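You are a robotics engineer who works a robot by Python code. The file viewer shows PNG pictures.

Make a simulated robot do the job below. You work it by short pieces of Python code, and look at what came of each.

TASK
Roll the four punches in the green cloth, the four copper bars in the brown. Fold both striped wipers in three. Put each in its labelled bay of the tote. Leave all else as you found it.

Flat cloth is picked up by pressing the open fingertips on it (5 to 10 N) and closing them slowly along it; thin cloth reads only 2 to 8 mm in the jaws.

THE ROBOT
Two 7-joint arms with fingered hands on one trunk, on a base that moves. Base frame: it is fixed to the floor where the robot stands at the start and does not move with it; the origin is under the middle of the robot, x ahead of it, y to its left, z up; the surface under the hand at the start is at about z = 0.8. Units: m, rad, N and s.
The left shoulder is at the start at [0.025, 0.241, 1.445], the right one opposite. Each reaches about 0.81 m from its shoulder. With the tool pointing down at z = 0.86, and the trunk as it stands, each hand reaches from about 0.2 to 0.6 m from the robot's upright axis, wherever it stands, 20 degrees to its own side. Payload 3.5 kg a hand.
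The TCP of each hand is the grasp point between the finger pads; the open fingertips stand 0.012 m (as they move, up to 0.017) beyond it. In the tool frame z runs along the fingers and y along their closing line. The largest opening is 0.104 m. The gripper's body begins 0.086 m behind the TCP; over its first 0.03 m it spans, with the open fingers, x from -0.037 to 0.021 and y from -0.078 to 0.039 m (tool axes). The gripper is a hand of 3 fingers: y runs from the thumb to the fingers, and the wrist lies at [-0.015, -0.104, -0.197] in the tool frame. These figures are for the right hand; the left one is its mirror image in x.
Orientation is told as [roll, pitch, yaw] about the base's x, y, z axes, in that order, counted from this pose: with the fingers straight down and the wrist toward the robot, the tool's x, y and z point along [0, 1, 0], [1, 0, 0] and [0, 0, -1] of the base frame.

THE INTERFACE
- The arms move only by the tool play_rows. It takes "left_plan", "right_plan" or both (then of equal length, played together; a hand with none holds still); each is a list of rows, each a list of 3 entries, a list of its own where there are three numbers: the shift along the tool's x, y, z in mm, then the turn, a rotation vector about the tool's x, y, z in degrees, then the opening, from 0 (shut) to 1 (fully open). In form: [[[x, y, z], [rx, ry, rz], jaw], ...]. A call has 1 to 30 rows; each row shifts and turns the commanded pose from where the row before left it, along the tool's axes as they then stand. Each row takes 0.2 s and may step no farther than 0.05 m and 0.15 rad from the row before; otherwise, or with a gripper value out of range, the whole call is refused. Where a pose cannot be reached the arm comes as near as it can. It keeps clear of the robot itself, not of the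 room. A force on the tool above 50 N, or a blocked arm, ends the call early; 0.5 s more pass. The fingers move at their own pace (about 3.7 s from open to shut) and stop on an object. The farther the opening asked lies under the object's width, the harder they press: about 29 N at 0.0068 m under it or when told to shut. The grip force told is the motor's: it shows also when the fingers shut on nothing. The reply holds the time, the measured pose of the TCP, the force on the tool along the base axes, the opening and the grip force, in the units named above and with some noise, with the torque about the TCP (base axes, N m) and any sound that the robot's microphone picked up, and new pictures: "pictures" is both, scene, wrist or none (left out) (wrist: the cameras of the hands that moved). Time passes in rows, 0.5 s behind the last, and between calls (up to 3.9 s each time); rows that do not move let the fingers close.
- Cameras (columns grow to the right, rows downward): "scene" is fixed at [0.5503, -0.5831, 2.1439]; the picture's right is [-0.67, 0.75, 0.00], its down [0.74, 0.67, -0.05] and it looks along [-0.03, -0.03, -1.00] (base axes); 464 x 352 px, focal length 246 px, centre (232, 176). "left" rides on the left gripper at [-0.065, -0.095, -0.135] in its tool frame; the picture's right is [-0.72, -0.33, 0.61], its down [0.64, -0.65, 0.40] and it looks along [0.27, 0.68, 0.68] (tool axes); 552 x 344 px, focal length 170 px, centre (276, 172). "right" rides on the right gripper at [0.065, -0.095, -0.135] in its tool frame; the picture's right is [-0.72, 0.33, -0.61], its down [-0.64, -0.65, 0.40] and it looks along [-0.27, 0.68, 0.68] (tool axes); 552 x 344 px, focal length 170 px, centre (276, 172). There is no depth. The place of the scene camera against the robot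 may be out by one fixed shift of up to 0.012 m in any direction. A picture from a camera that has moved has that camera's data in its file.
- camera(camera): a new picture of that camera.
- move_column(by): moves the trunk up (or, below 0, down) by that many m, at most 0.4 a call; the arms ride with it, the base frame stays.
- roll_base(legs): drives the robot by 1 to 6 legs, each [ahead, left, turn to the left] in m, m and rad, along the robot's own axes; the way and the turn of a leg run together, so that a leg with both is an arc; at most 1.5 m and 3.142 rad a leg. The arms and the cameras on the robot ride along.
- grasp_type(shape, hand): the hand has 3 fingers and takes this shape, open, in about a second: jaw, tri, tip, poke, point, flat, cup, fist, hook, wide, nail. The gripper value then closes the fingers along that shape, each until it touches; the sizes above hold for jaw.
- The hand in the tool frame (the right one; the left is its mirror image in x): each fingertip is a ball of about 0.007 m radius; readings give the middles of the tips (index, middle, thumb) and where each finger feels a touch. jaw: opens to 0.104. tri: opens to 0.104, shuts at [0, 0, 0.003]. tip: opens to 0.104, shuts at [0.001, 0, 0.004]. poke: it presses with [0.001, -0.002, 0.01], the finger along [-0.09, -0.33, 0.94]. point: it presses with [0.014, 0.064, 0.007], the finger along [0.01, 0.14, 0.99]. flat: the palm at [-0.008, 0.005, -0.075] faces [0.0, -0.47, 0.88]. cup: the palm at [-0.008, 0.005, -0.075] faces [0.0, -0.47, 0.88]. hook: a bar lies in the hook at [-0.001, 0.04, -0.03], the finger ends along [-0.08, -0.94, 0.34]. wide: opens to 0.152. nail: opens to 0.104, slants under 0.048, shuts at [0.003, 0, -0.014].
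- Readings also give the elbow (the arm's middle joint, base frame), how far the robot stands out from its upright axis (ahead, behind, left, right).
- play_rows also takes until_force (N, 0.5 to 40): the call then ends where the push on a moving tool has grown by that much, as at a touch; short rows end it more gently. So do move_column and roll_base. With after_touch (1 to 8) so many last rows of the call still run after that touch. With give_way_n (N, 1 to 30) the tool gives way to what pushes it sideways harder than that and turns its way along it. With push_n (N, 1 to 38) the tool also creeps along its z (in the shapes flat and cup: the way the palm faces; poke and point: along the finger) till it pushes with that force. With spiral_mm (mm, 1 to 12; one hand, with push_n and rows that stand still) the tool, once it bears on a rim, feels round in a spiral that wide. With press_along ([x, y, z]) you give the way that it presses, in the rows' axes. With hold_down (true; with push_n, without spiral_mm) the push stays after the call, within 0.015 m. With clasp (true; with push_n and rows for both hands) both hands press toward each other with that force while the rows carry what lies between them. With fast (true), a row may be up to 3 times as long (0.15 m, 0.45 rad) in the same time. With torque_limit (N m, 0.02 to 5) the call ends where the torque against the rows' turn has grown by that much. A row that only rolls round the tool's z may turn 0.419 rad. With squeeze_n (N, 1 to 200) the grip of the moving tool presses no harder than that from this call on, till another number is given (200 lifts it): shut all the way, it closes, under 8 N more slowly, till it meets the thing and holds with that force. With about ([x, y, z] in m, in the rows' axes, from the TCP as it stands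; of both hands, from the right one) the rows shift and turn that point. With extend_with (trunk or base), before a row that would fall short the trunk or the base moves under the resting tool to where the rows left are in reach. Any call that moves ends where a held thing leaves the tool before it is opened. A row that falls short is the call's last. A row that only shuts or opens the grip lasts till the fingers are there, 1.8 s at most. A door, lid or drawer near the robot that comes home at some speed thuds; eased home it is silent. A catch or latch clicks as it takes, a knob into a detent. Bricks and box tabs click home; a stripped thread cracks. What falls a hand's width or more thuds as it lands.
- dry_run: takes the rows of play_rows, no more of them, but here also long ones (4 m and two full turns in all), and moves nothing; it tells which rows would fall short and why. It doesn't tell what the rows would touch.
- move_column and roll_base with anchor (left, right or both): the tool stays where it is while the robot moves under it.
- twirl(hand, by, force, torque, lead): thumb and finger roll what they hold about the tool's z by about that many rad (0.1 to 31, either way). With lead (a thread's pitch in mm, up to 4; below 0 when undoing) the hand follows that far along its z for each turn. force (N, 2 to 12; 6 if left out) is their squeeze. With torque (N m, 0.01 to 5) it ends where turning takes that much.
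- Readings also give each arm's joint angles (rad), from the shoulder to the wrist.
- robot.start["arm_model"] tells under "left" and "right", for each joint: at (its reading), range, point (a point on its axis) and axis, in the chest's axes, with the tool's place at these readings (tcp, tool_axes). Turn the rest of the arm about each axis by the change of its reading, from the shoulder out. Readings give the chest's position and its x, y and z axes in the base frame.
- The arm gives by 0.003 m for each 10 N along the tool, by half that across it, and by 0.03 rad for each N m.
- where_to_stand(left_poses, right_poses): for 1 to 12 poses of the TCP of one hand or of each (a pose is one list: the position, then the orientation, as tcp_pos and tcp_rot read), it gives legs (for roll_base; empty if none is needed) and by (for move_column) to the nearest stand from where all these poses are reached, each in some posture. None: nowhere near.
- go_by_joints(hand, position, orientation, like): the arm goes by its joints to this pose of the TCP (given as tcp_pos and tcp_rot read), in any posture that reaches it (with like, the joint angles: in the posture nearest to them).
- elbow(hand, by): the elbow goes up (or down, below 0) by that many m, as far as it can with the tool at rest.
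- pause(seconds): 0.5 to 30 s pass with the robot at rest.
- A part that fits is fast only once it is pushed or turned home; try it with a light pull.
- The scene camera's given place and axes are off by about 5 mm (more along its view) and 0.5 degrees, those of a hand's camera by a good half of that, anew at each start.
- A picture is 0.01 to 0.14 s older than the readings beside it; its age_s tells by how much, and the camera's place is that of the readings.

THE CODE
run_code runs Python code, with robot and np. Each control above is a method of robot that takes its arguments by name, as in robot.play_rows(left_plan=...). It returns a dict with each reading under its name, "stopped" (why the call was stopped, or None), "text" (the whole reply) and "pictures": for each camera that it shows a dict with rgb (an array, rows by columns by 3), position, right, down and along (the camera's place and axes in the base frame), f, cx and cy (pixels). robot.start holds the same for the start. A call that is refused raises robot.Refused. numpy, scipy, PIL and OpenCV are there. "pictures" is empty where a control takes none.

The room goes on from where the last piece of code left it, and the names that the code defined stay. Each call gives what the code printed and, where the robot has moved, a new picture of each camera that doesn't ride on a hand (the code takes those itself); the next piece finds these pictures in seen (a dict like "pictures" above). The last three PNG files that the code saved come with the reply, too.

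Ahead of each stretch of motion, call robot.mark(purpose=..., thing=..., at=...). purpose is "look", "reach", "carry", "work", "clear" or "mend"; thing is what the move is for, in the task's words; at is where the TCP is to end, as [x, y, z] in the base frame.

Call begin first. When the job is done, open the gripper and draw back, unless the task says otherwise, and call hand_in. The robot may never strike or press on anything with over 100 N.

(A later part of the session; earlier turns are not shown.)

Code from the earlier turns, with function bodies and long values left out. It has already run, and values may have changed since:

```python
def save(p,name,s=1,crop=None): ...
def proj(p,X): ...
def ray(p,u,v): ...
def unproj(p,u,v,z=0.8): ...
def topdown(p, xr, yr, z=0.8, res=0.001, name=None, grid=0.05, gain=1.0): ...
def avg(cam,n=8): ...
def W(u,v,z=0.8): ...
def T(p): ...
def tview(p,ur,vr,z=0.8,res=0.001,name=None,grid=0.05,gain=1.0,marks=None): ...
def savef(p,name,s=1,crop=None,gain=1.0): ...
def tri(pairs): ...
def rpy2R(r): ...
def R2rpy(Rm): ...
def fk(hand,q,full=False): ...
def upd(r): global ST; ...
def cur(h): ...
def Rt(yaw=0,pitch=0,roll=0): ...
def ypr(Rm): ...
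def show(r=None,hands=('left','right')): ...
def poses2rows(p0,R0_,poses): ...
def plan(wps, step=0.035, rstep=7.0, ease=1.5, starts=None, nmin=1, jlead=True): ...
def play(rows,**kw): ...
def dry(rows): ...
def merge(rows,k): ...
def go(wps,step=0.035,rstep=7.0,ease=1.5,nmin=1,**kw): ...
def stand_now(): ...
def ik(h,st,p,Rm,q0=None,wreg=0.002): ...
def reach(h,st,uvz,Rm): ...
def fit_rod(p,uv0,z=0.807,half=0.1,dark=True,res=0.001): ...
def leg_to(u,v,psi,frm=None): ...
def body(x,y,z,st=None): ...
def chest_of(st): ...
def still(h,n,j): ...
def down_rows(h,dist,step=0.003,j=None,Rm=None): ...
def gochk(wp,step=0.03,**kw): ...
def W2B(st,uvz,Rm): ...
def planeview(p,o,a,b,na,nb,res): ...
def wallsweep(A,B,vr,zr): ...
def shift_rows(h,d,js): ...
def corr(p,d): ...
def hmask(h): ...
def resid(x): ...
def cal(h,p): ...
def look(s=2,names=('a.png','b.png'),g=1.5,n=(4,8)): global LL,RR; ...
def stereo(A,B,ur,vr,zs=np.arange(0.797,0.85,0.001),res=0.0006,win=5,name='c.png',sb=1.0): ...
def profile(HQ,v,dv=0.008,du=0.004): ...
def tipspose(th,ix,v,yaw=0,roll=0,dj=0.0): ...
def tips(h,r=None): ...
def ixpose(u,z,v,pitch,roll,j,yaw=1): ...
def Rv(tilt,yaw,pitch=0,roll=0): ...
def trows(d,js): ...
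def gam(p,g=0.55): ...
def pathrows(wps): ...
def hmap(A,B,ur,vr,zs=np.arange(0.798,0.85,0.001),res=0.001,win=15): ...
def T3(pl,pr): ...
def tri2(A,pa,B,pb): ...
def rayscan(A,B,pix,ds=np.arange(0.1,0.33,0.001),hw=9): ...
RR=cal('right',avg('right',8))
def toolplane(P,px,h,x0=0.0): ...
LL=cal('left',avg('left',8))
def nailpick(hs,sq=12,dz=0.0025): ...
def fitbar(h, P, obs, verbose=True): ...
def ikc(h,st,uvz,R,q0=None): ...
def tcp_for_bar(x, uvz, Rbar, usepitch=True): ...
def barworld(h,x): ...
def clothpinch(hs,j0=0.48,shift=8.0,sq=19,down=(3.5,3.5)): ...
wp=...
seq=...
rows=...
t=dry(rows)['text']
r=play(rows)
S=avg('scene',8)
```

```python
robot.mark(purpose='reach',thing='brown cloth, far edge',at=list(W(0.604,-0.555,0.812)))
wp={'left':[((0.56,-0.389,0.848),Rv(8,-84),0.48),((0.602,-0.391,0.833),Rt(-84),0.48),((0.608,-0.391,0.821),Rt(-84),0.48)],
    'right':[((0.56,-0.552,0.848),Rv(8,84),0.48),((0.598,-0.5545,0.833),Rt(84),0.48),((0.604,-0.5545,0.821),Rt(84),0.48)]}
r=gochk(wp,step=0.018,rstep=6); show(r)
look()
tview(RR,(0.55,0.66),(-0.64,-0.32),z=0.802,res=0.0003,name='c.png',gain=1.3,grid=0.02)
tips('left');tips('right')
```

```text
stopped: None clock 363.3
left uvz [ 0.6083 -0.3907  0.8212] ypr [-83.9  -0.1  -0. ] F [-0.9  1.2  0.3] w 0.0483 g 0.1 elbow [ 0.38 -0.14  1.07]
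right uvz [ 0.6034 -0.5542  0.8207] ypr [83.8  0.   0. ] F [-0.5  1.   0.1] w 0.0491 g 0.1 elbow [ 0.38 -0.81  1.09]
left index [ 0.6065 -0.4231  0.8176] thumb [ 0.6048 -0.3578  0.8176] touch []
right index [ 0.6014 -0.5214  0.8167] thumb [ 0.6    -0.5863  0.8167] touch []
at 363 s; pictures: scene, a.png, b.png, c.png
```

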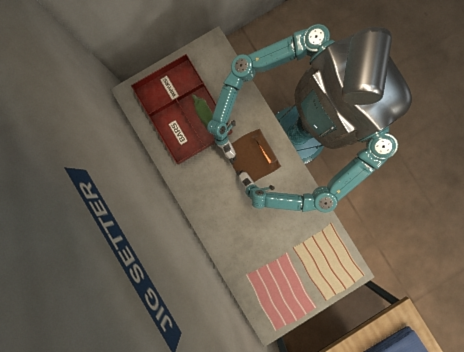

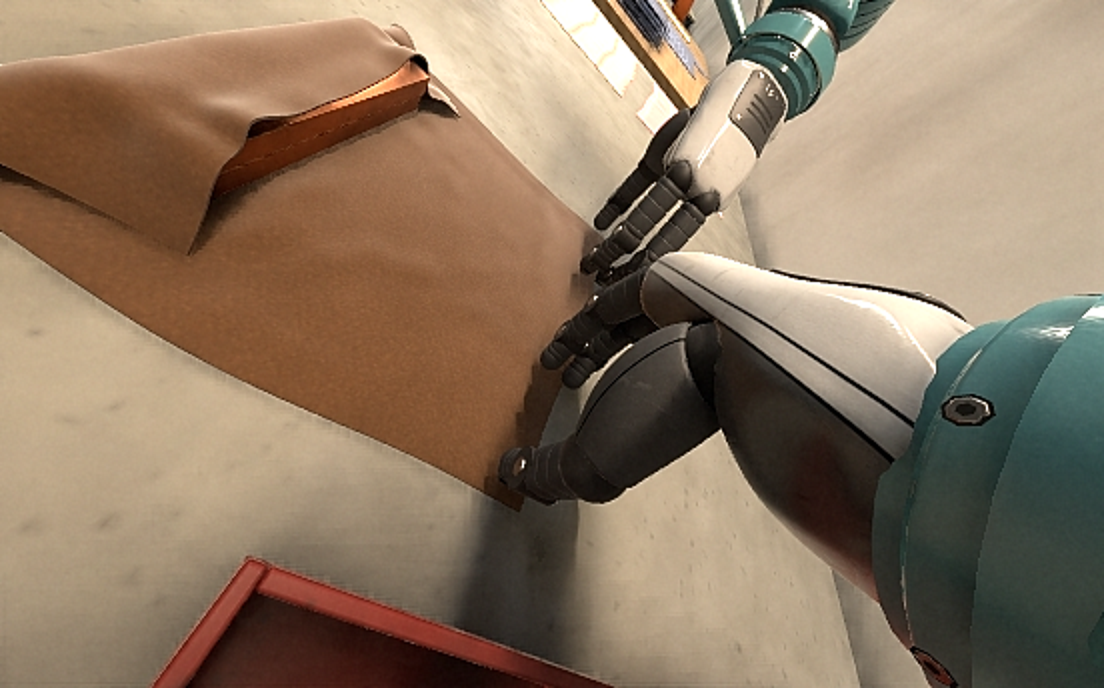

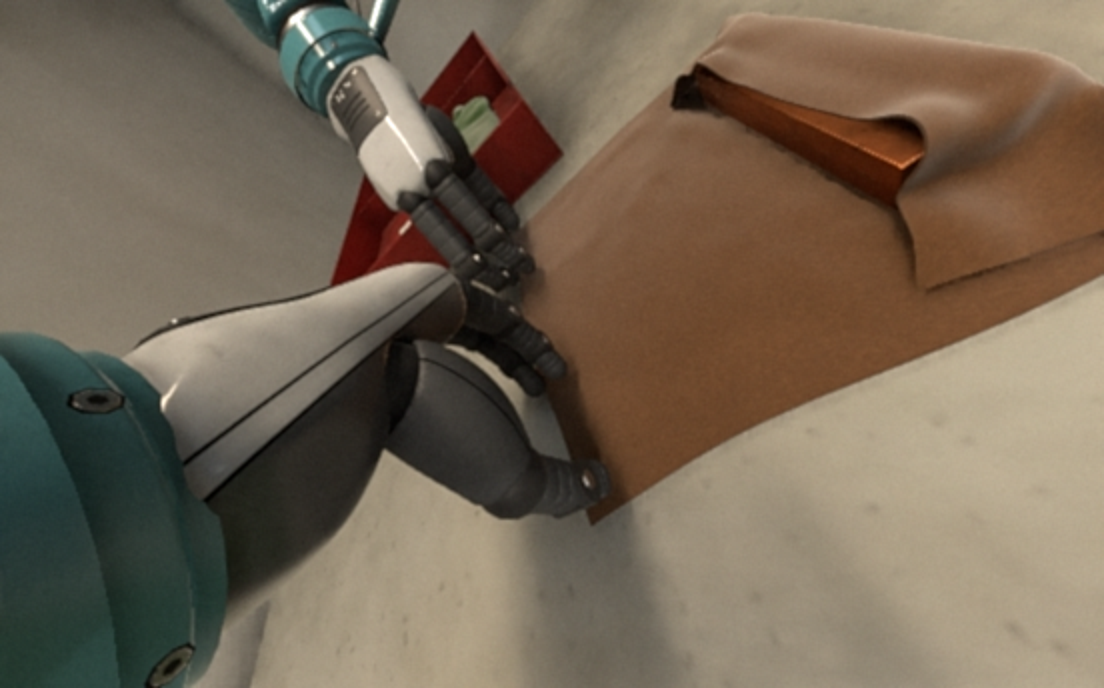

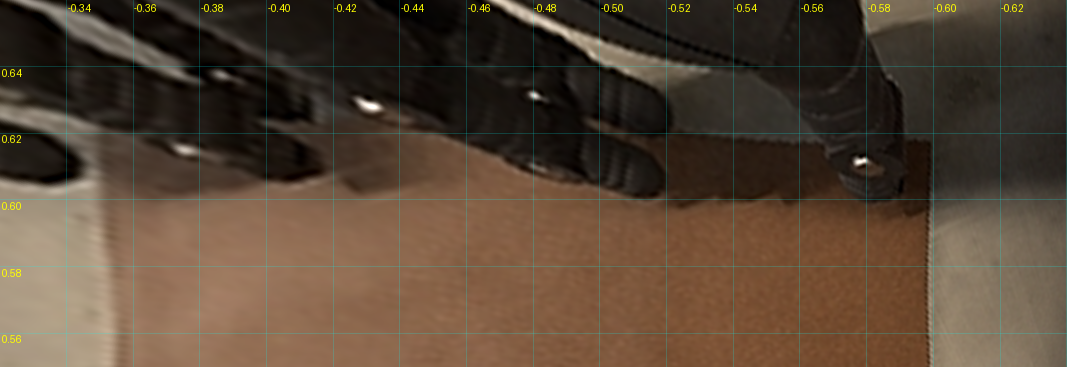

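```python
print('far bottom/top edges',tri2(LL,(903/2,167/2),RR,(428/2,70/2)),tri2(LL,(697/2,73/2),RR,(236/2,152/2)))
r=clothpinch(('left','right'),sq=16)
if min(r['left_gripper_width'],r['right_gripper_width'])>0.002:
    robot.mark(purpose='work',thing='brown cloth: wrap the long end over the bars',at=list(W(0.335,-0.546,0.826)))
    arc=[(0.598,0.842,0),(0.575,0.885,-4),(0.535,0.924,-9),(0.487,0.945,-14)]
    wp={'left':[((u+0.002,-0.398,z),Rv(t,-84),0) for u,z,t in arc],'right':[((u-0.002,-0.547,z),Rv(t,84),0) for u,z,t in arc]}
    r=gochk(wp,step=0.016,rstep=4); show(r)
look()
```

```text
far bottom/top edges (array([ 0.4481, -0.3959,  0.825 ]), 0.0026) (array([ 0.4456, -0.539 ,  0.8241]), 0.0029)
stopped: None clock 364.8
left uvz [ 0.608  -0.3909  0.8124] ypr [-83.9  -0.1   0.3] F [-1.9  1.6  8.5] w 0.05 g 0.0 elbow [ 0.38 -0.15  1.07]
right uvz [ 0.604  -0.5542  0.8126] ypr [83.7  0.  -0.3] F [-1.5  0.8 10.9] w 0.0489 g 0.1 elbow [ 0.38 -0.8   1.08]
stopped: None clock 368.2
left uvz [ 0.6087 -0.4021  0.811 ] ypr [-84.   -0.7   0.3] F [-1.8 -3.   7.9] w 0.0103 g 15.9 elbow [ 0.38 -0.16  1.07]
right uvz [ 0.6044 -0.5437  0.8114] ypr [83.8 -0.6 -0.1] F [-0.   3.9 10.1] w 0.0097 g 16.0 elbow [ 0.38 -0.79  1.08]
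stopped: None clock 371.6
left uvz [ 0.4893 -0.3964  0.9399] ypr [-83.8  -1.   13.8] F [-0.5 -0.5 -1.6] w 0.0038 g 16.1 elbow [ 0.33 -0.04  1.12]
right uvz [ 0.4856 -0.5492  0.9397] ypr [ 84.2  -1.  -13.6] F [1.  0.7 0. ] w 0.0062 g 15.8 elbow [ 0.34 -0.91  1.16]
at 372 s; pictures: scene, a.png, b.png
```

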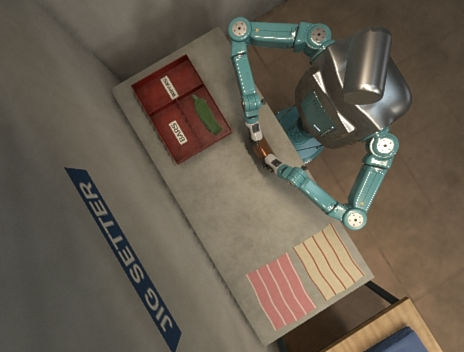

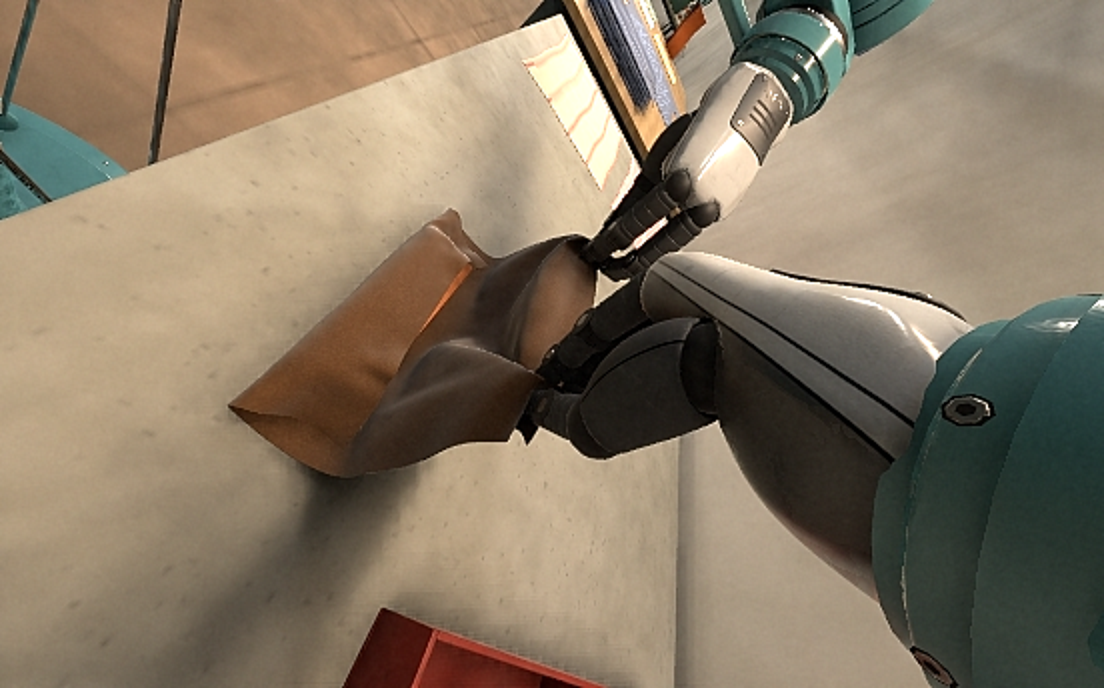

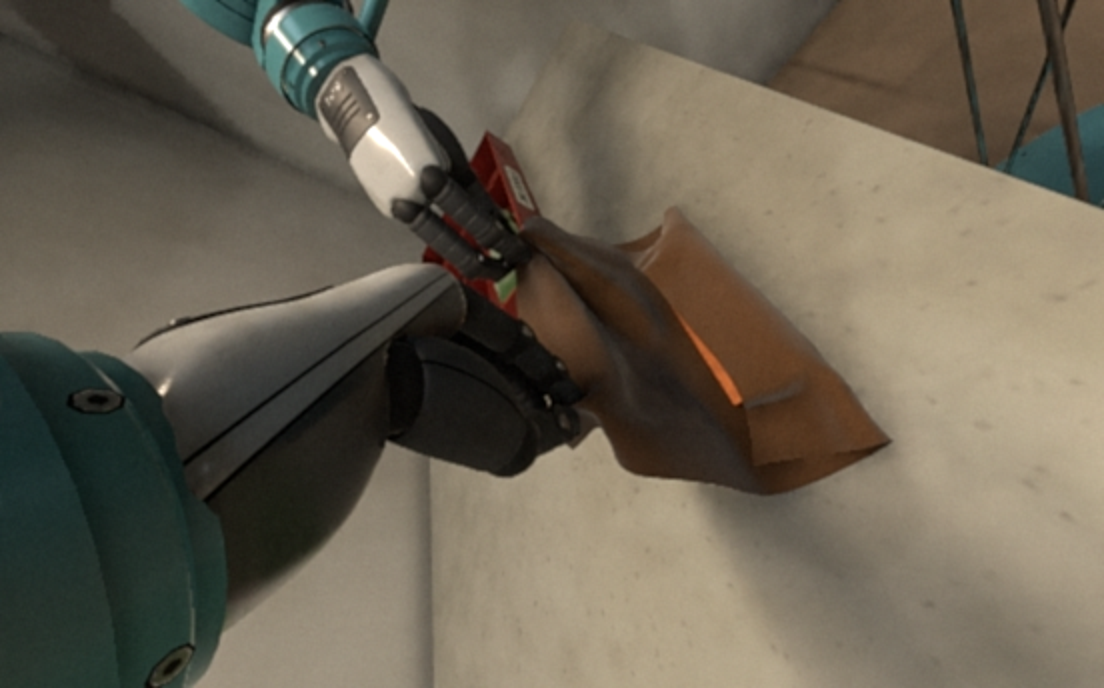

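```python
st=stand_now(); print(st)
r=upd(robot.roll_base(legs=[leg_to(st[0]-0.066,st[1],st[2])])); show(r); print(stand_now())
pl=T(cur('left')[0]); pr=T(cur('right')[0])
arc=[(0.392,0.925,-26),(0.362,0.895,-38),(0.346,0.862,-49),(0.343,0.836,-57)]
wp={'left':[((u+0.001,-0.395,z),Rv(t,-84),0) for u,z,t in arc],'right':[((u-0.002,-0.550,z),Rv(t,84),0) for u,z,t in arc]}
rows,_=plan(wp,step=0.012,rstep=5); print(dry(rows)['text'][:500])
```

```text
(np.float64(0.0449285481551555), np.float64(-0.4718481806266396), np.float64(-0.3179169719770239), 1.1965)
stopped: None clock 373.0
left uvz [ 0.4218 -0.3959  0.9399] ypr [-83.8  -1.   13.7] F [ 0.  -0.8 -1.2] w 0.0038 g 15.6 elbow [ 0.26 -0.04  1.12]
right uvz [ 0.4182 -0.5488  0.9398] ypr [ 84.3  -1.  -13.6] F [0.1 1.9 0.4] w 0.0062 g 16.1 elbow [ 0.27 -0.91  1.16]
(np.float64(-0.02595361534280452), np.float64(-0.4744033514327631), np.float64(-0.2606211924639415), 1.1965)
every row is in reach
left fingertips at the last pose, as now bent (base frame): [[0.21, -0.488, 0.829], [0.219, -0.485, 0.845], [0.215, -0.476, 0.835]]
right fingertips at the last pose, as now bent (base frame): [[0.169, -0.614, 0.83], [0.175, -0.621, 0.844], [0.164, -0.626, 0.835]]
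at 373 s; pictures: scene
```

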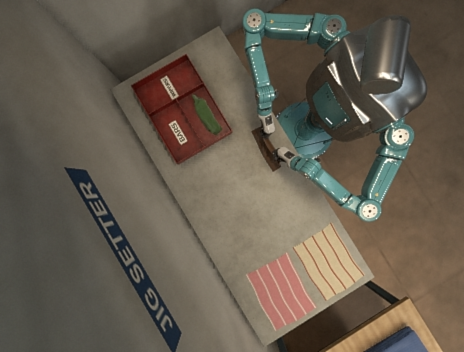

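```python
arc=[(0.385,0.930,-25),(0.352,0.901,-37),(0.332,0.865,-49),(0.326,0.830,-60)]
wp={'left':[((u+0.001,-0.395,z),Rv(t,-84),0) for u,z,t in arc],'right':[((u-0.002,-0.550,z),Rv(t,84),0) for u,z,t in arc]}
r=gochk(wp,step=0.012,rstep=5); show(r)
look()
S=avg('scene',8); tview(S,(0.26,0.52),(-0.64,-0.30),z=0.82,res=0.0005,name='c.png')
```

```text
stopped: None clock 377.3
left uvz [ 0.3278 -0.394   0.8298] ypr [-87.   -5.2  59.5] F [-0.8 -3.7 -1. ] w 0.0038 g 16.1 elbow [ 0.12 -0.02  1.  ]
right uvz [ 0.3237 -0.5493  0.83  ] ypr [ 87.   -5.3 -59.7] F [3.3 0.7 2.1] w 0.0062 g 15.6 elbow [ 0.15 -0.92  1.  ]
at 377 s; pictures: scene, a.png, b.png, c.png
```

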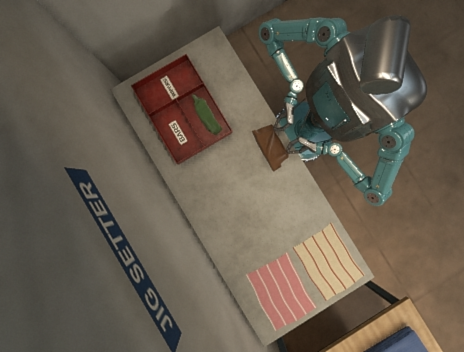

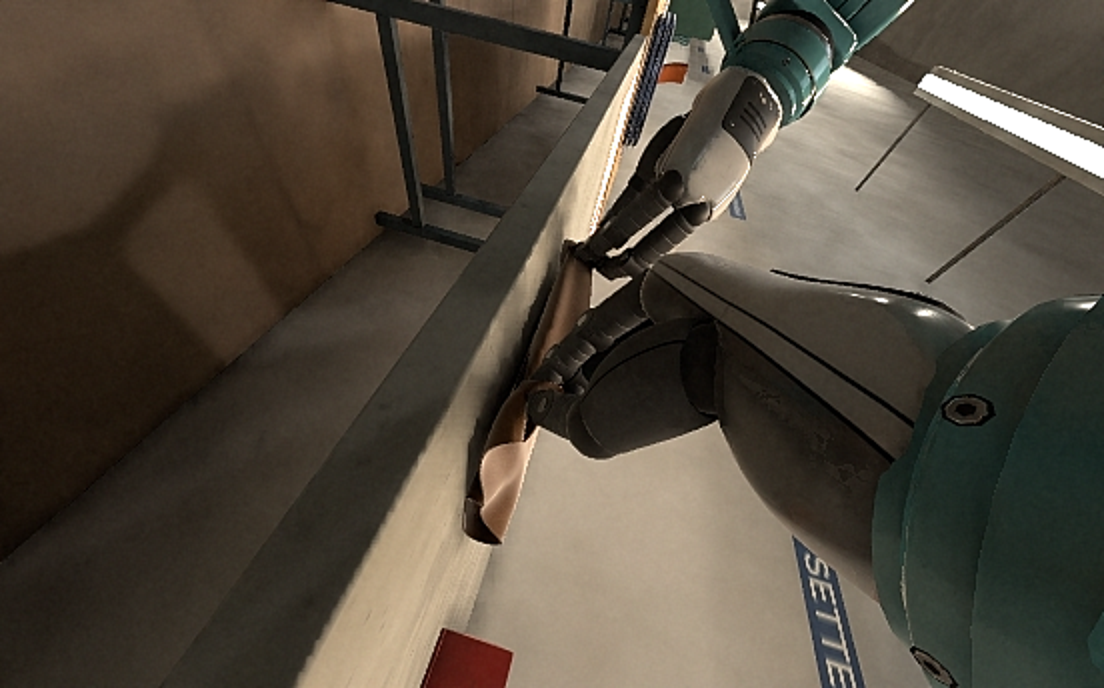

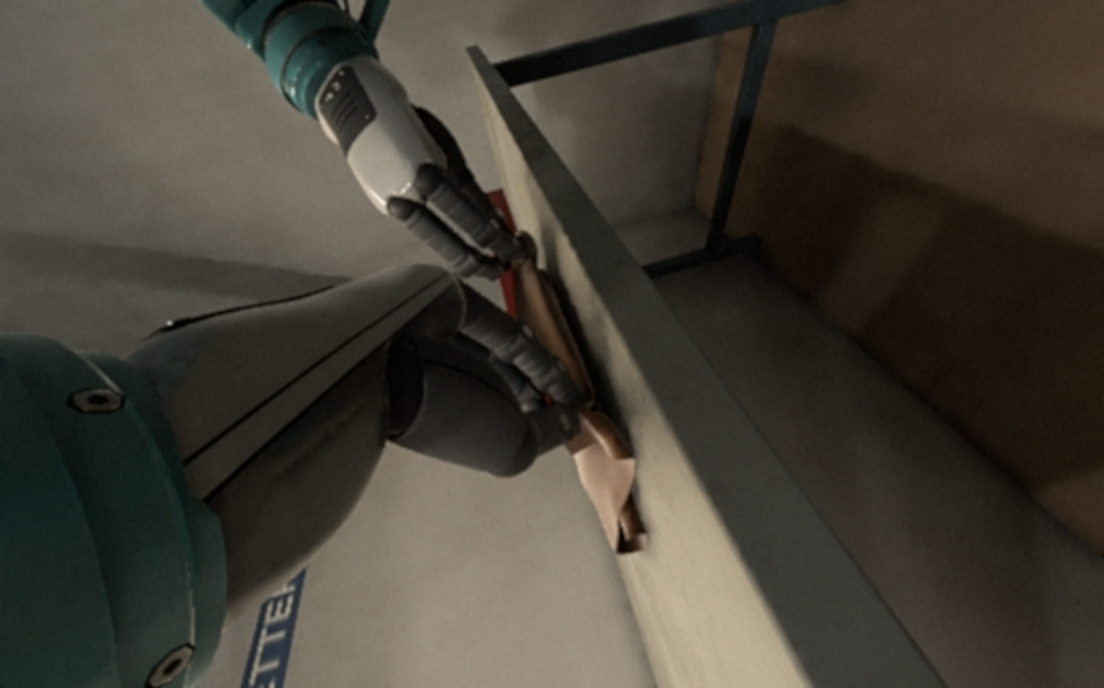

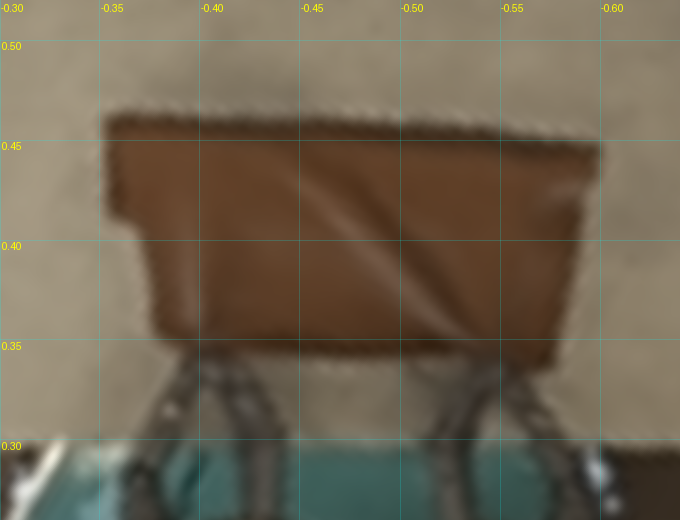

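```python
robot.mark(purpose='clear',thing='brown cloth',at=list(W(0.29,-0.38,0.848)))
seq=[(-0.0005,0.001,0.826,0.09),(-0.001,0.002,0.824,0.14),(-0.002,0.004,0.8235,0.19),(-0.005,0.006,0.8235,0.24),(-0.010,0.008,0.8235,0.28),(-0.016,0.010,0.824,0.32),(-0.023,0.012,0.826,0.36),(-0.030,0.014,0.831,0.39),(-0.035,0.016,0.840,0.42),(-0.036,0.017,0.848,0.44)]
rows=pathrows({'left':[((0.327+a,-0.3945+b,z),None,j) for a,b,z,j in seq],'right':[((0.324+a,-0.5495-b,z),None,j) for a,b,z,j in seq]})
t=dry(rows)['text']; print(t[:300]); assert t.startswith('every')
r=play(rows); show(r)
look()
S=avg('scene',8); tview(S,(0.26,0.52),(-0.64,-0.30),z=0.815,res=0.0005,name='c.png')
```

```text
every row is in reach
left fingertips at the last pose, as now bent (base frame): [[0.164, -0.456, 0.841], [0.172, -0.454, 0.857], [0.168, -0.444, 0.847]]
right fingertips at the last pose, as now bent (base frame): [[0.114, -0.615, 0.842], [0.12, -0.622, 0.857], [0.109, -0.627, 0.847]]
stopped: None clock 379.8
left uvz [ 0.2912 -0.3773  0.8482] ypr [-87.   -5.1  59.5] F [-0.4 -0.5 -1.8] w 0.0437 g 0.0 elbow [0.1  0.   1.01]
right uvz [ 0.2885 -0.5672  0.8478] ypr [ 86.9  -5.3 -59.6] F [ 3.2 -2.4  1.3] w 0.0443 g 0.1 elbow [ 0.13 -0.94  1.02]
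at 380 s; pictures: scene, a.png, b.png, c.png
```

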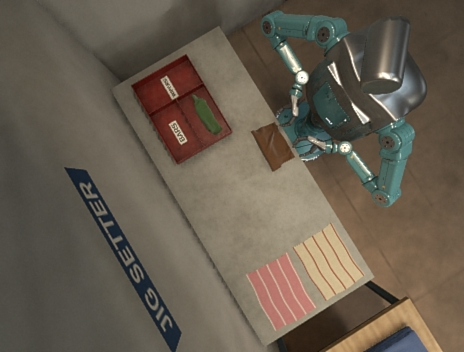

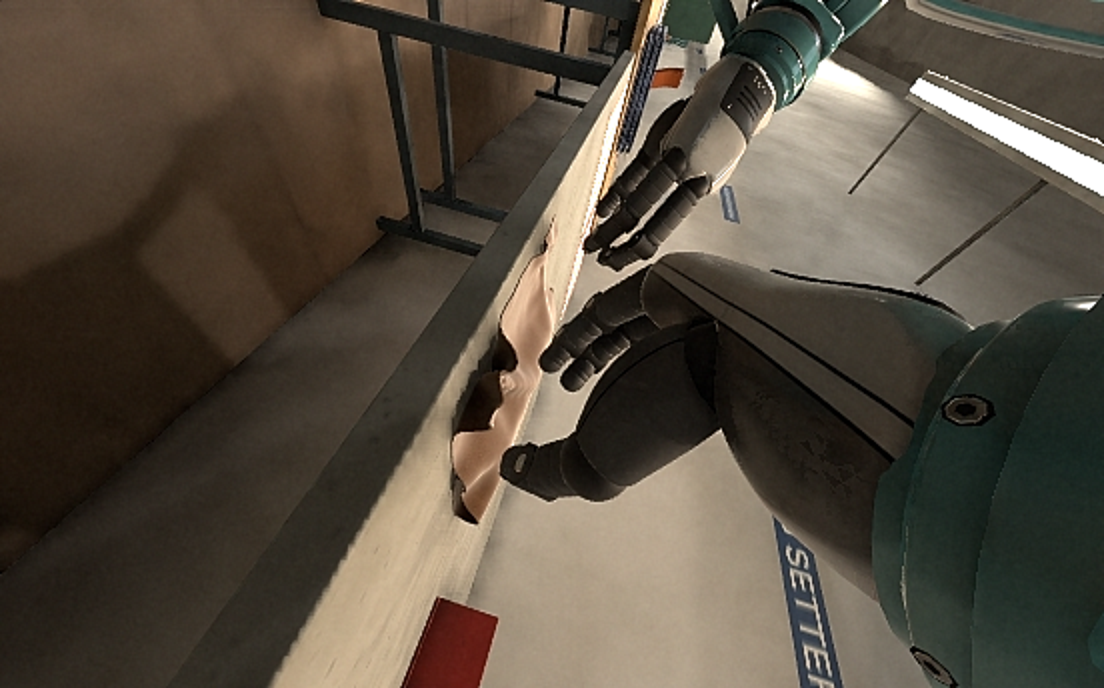

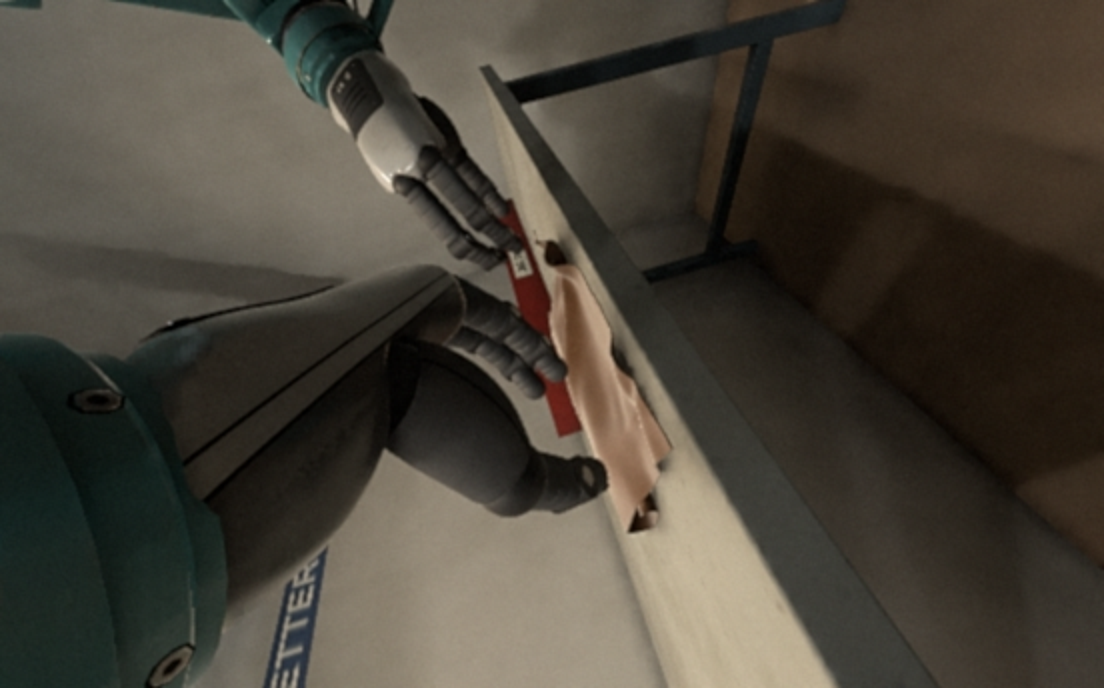

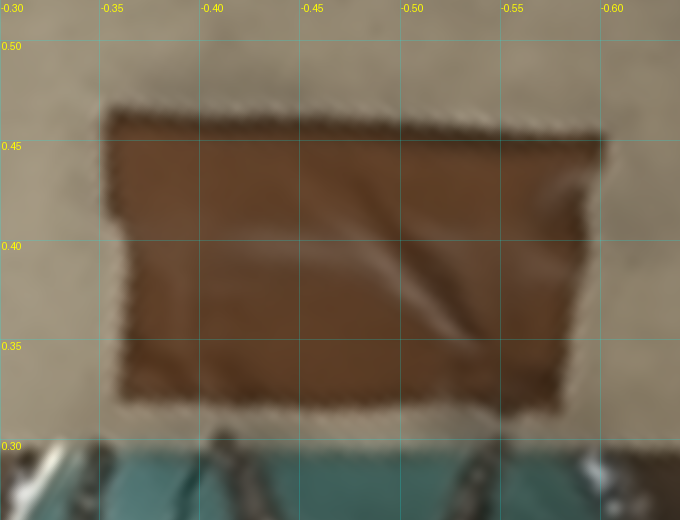

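```python
robot.mark(purpose='reach',thing='brown roll',at=list(W(0.42,-0.573,0.8145)))
wp={'left':[((0.372,-0.376,0.866),Rv(-42,-62),0.58),((0.425,-0.374,0.858),Rt(0,0,0),0.72)],
    'right':[((0.372,-0.570,0.866),Rv(-42,62),0.58),((0.418,-0.573,0.858),Rt(0,0,0),0.70)]}
r=gochk(wp,step=0.03,rstep=8); show(r)
look()
tview(RR,(0.29,0.50),(-0.63,-0.31),z=0.812,res=0.0004,name='c.png',gain=1.2,grid=0.02)
```

```text
stopped: None clock 383.5
left uvz [ 0.425  -0.3744  0.8587] ypr [-0.1 -0.4 -0. ] F [-0.9  1.2 -0.9] w 0.0759 g 0.1 elbow [ 0.21 -0.12  0.96]
right uvz [ 0.4174 -0.5729  0.8582] ypr [ 0.2 -0.2  0. ] F [-0.7  0.2  0.4] w 0.0721 g 0.1 elbow [ 0.23 -0.85  1.  ]
at 383 s; pictures: scene, a.png, b.png, c.png
```

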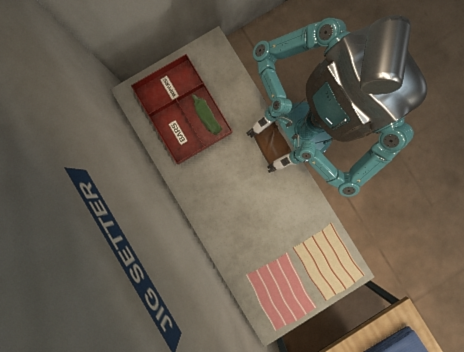

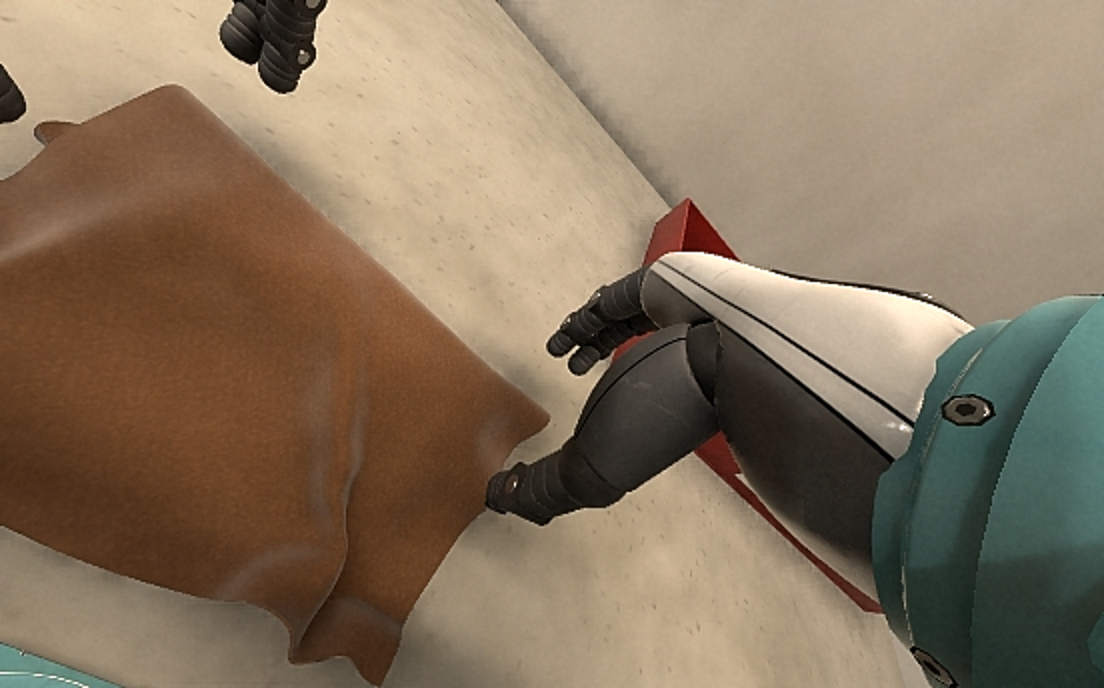

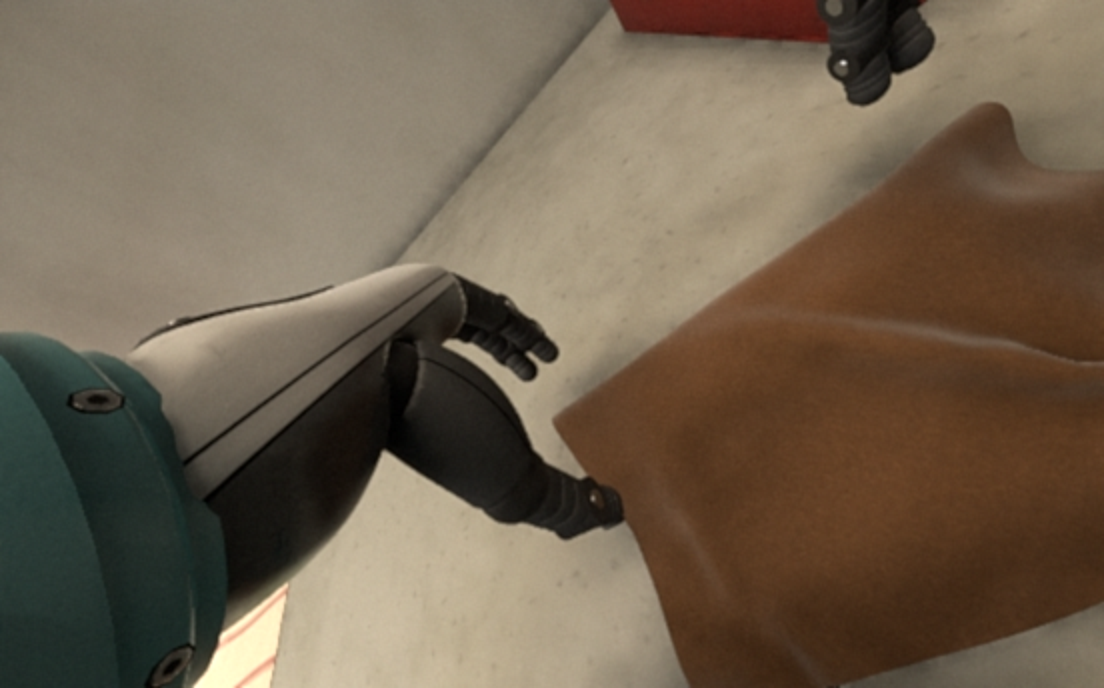

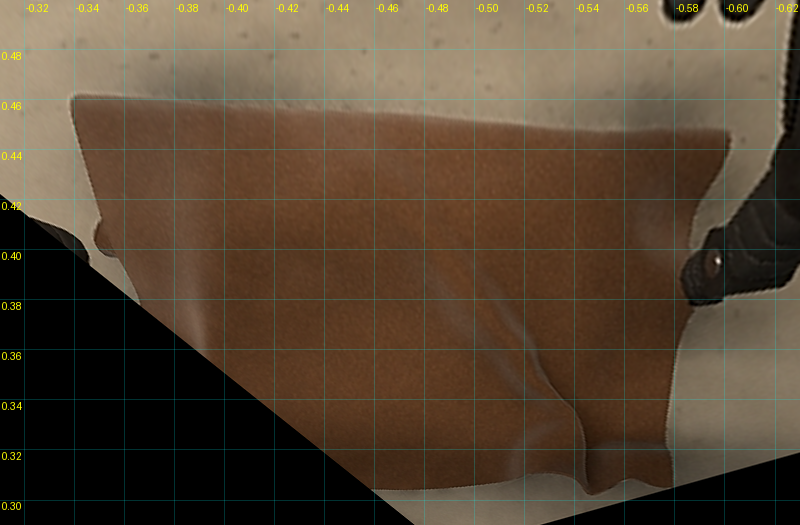

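```python
wp={'left':[((0.426,-0.3745,0.8142),Rt(0,0,0),0.72)],
    'right':[((0.418,-0.5715,0.8142),Rt(0,0,0),0.70)]}
r=gochk(wp,step=0.012); show(r)
n=12
rows={'left':[[[0,0,0],[0,0,0],max(0,0.72-0.06*(i+1))] for i in range(n)],
      'right':[[[0,0,0],[0,0,0],max(0,0.70-0.0585*(i+1))] for i in range(n)]}
rows['left']+=still('left',2,0.0); rows['right']+=still('right',2,0.0)
r=play(rows,squeeze_n=29); show(r)
robot.mark(purpose='carry',thing='brown roll with the bars',at=list(W(0.42,-0.565,0.846)))
wp={'left':[((0.425,-0.376,0.828),None,0),((0.424,-0.381,0.846),None,0)],
    'right':[((0.419,-0.570,0.828),None,0),((0.421,-0.565,0.846),None,0)]}
rows,_=plan(wp,step=0.005)
rows['left']+=still('left',2,0.0); rows['right']+=still('right',2,0.0)
r=play(rows); show(r); print(r.get('left_mean force'),r.get('right_mean force'))
look()
```

```text
stopped: None clock 385.0
left uvz [ 0.4262 -0.3745  0.8145] ypr [-0.1  0.   0.3] F [-0.4  1.6 -0.2] w 0.0759 g 0.0 elbow [ 0.2  -0.12  0.96]
right uvz [ 0.4184 -0.5717  0.8148] ypr [-0.4 -0.2 -0.1] F [-0.3 -0.1  0.5] w 0.0721 g 0.1 elbow [ 0.21 -0.85  0.98]
stopped: None clock 392.0
left uvz [ 0.4261 -0.3743  0.8151] ypr [-0.1  0.   0.3] F [-1.1  1.9  1.4] w 0.0076 g 29.0 elbow [ 0.2  -0.12  0.96]
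right uvz [ 0.4184 -0.5713  0.8146] ypr [-0.3 -0.2  0. ] F [0.8 0.5 1.4] w 0.0065 g 29.4 elbow [ 0.21 -0.85  0.98]
stopped: None clock 394.9
left uvz [ 0.4235 -0.381   0.8446] ypr [-0.1  0.1  0.3] F [-0.5 -0.1 -5.6] w 0.0065 g 28.8 elbow [ 0.21 -0.12  0.96]
right uvz [ 0.4213 -0.5645  0.8451] ypr [-0.3 -0.1 -0.1] F [-0.1  2.  -4.9] w 0.0003 g 28.9 elbow [ 0.23 -0.84  0.99]
[-0.93, 0.68, -5.83] [0.46, 1.78, -4.95]
at 395 s; pictures: scene, a.png, b.png
```

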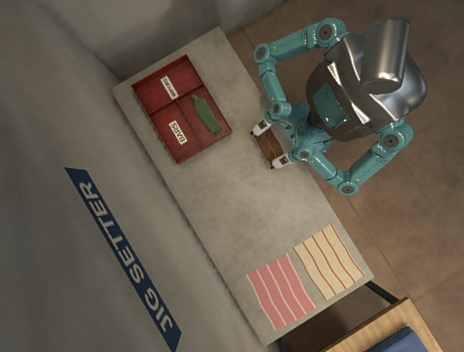

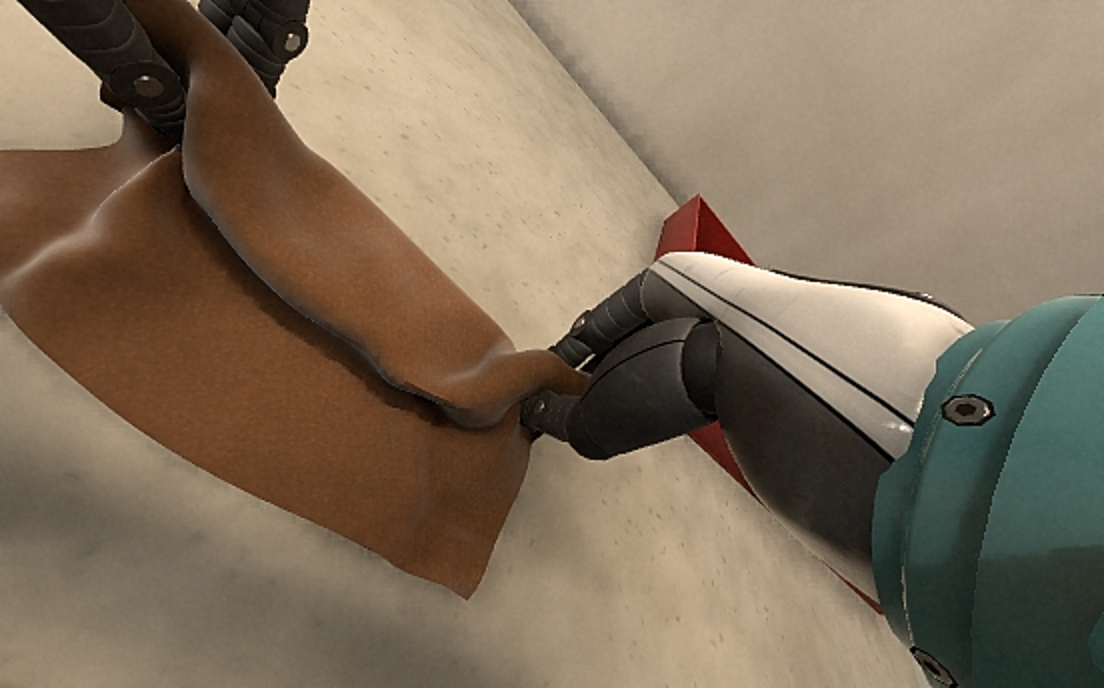

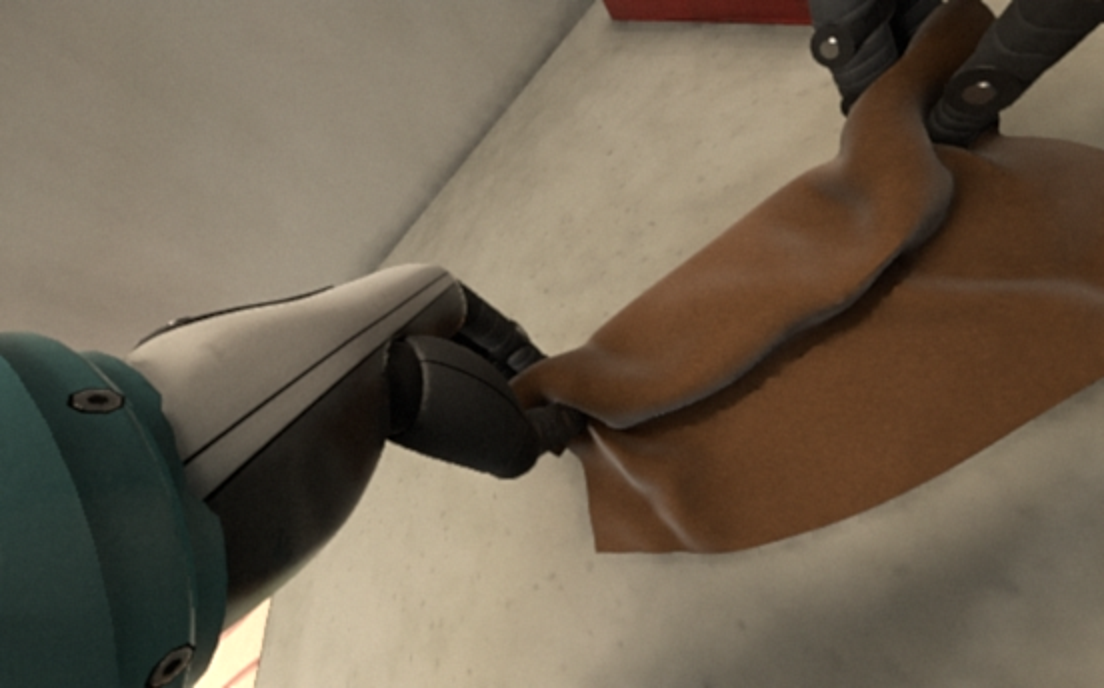

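```python
robot.mark(purpose='carry',thing='brown roll with the bars',at=list(W(0.76,-0.887,0.97)))
wp={'left':[((0.430,-0.381,0.875),Rt(0),0),((0.475,-0.381,0.915),Rt(0,-3),0)],
    'right':[((0.429,-0.565,0.875),Rt(0),0),((0.475,-0.565,0.915),Rt(0,-3),0)]}
r=gochk(wp,step=0.011); show(r)
look()
```

```text
stopped: None clock 397.4
left uvz [ 0.475  -0.3814  0.915 ] ypr [ 0.3 -2.8 -0.4] F [-0.7 -0.5 -5.9] w 0.0065 g 29.0 elbow [ 0.25 -0.14  0.99]
right uvz [ 0.4748 -0.5657  0.9154] ypr [ 0.2 -2.7 -0.2] F [-0.3  2.1 -4.5] w 0.0003 g 28.9 elbow [ 0.26 -0.83  1.02]
at 398 s; pictures: scene, a.png, b.png
```

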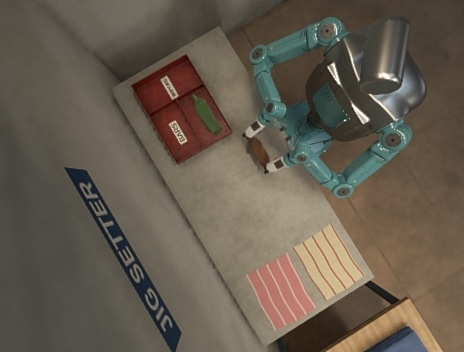

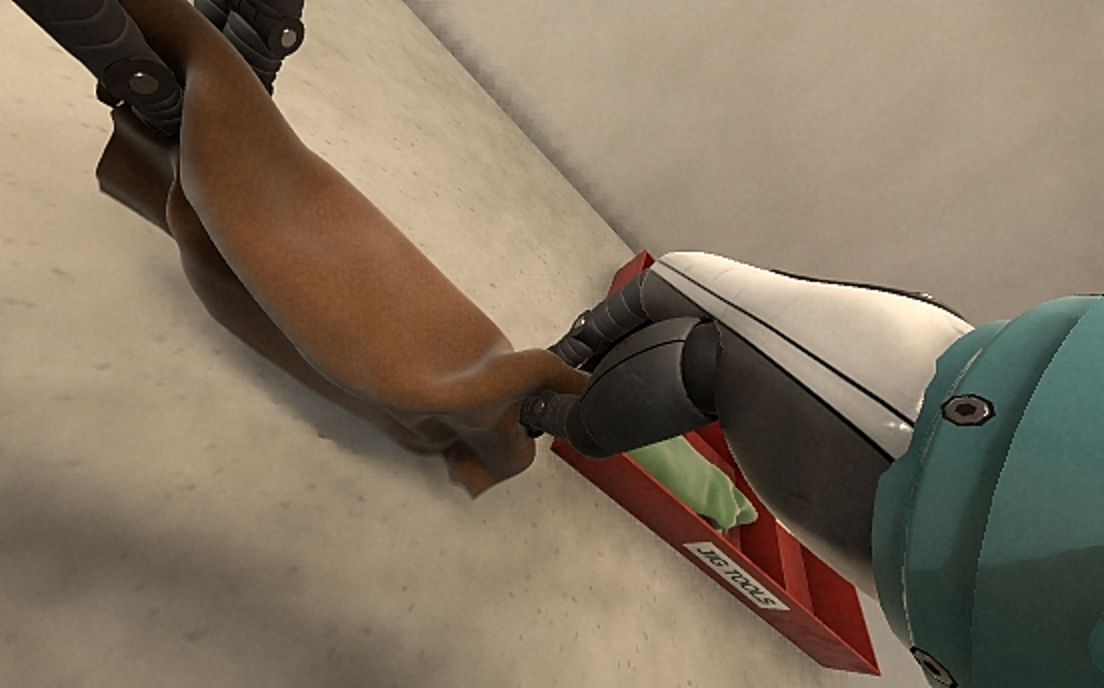

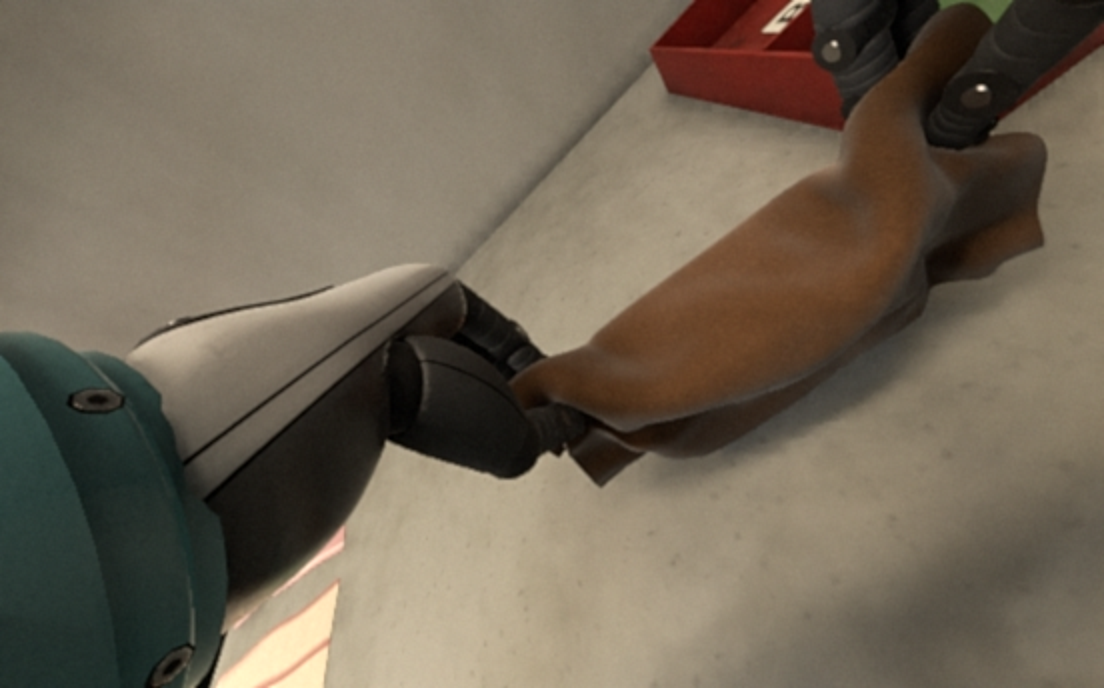

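```python
print('tail corners',tri2(LL,(600/2,487/2),RR,(99/2,190/2)),tri2(LL,(1043/2,243/2),RR,(473/2,498/2)), 'tcp',T(cur('left')[0]))
for o in rayscan(RR,LL,[(108,160),(150,196),(95,135),(200,222),(140,170),(225,228)]): print(o)
wp={'left':[((0.56,-0.381,0.955),Rt(0,-9),0),((0.66,-0.381,0.975),Rt(0,-15),0)],
    'right':[((0.56,-0.565,0.955),Rt(0,-9),0),((0.66,-0.565,0.975),Rt(0,-15),0)]}
r=gochk(wp,step=0.02); show(r)
st=stand_now(); leg=leg_to(0.083,st[1]-0.322,st[2]); print(leg)
r=upd(robot.roll_base(legs=[leg])); show(r); print(stand_now(), 'cut short' in r['text'])
look()
tview(RR,(0.66,0.92),(-1.0,-0.60),z=0.86,res=0.0005,name='c.png',gain=1.3)
```

```text
tail corners (array([ 0.4681, -0.3494,  0.8398]), 0.0) (array([ 0.4458, -0.5802,  0.844 ]), 0.0003) tcp [ 0.47504076 -0.38137845  0.915     ]
((108, 160), array([ 0.458, -0.414,  0.816]), 0.97)
((150, 196), array([ 0.433, -0.477,  0.869]), 0.75)
((95, 135), array([ 0.458, -0.402,  0.849]), 0.97)
((200, 222), array([ 0.451, -0.529,  0.836]), 0.5)
((140, 170), array([ 0.452, -0.451,  0.855]), 0.91)
((225, 228), array([ 0.46 , -0.557,  0.839]), 0.81)
stopped: None clock 401.4
left uvz [ 0.6594 -0.3805  0.9757] ypr [  0.  -15.3   0.1] F [-0.9 -0.7 -5.7] w 0.0043 g 29.1 elbow [ 0.31 -0.18  1.05]
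right uvz [ 0.6594 -0.565   0.976 ] ypr [  0.1 -15.    0.2] F [ 0.1  0.9 -5.2] w 0.0003 g 28.8 elbow [ 0.32 -0.78  1.08]
[0.11073330252624566, -0.3214996354082073, 0.0]
stopped: None clock 424.1
left uvz [ 0.7686 -0.6948  0.9757] ypr [  0.2 -15.3   0.1] F [-0.7 -0.4 -5.9] w 0.0024 g 28.8 elbow [ 0.42 -0.5   1.06]
right uvz [ 0.7688 -0.8795  0.9763] ypr [  0.4 -15.    0.1] F [ 0.5  1.5 -4.5] w 0.0003 g 29.4 elbow [ 0.43 -1.09  1.08]
(np.float64(0.08216676138928176), np.float64(-0.7891244726421788), np.float64(-0.2606211924639415), 1.196) False
at 424 s; pictures: scene, a.png, b.png, c.png
```

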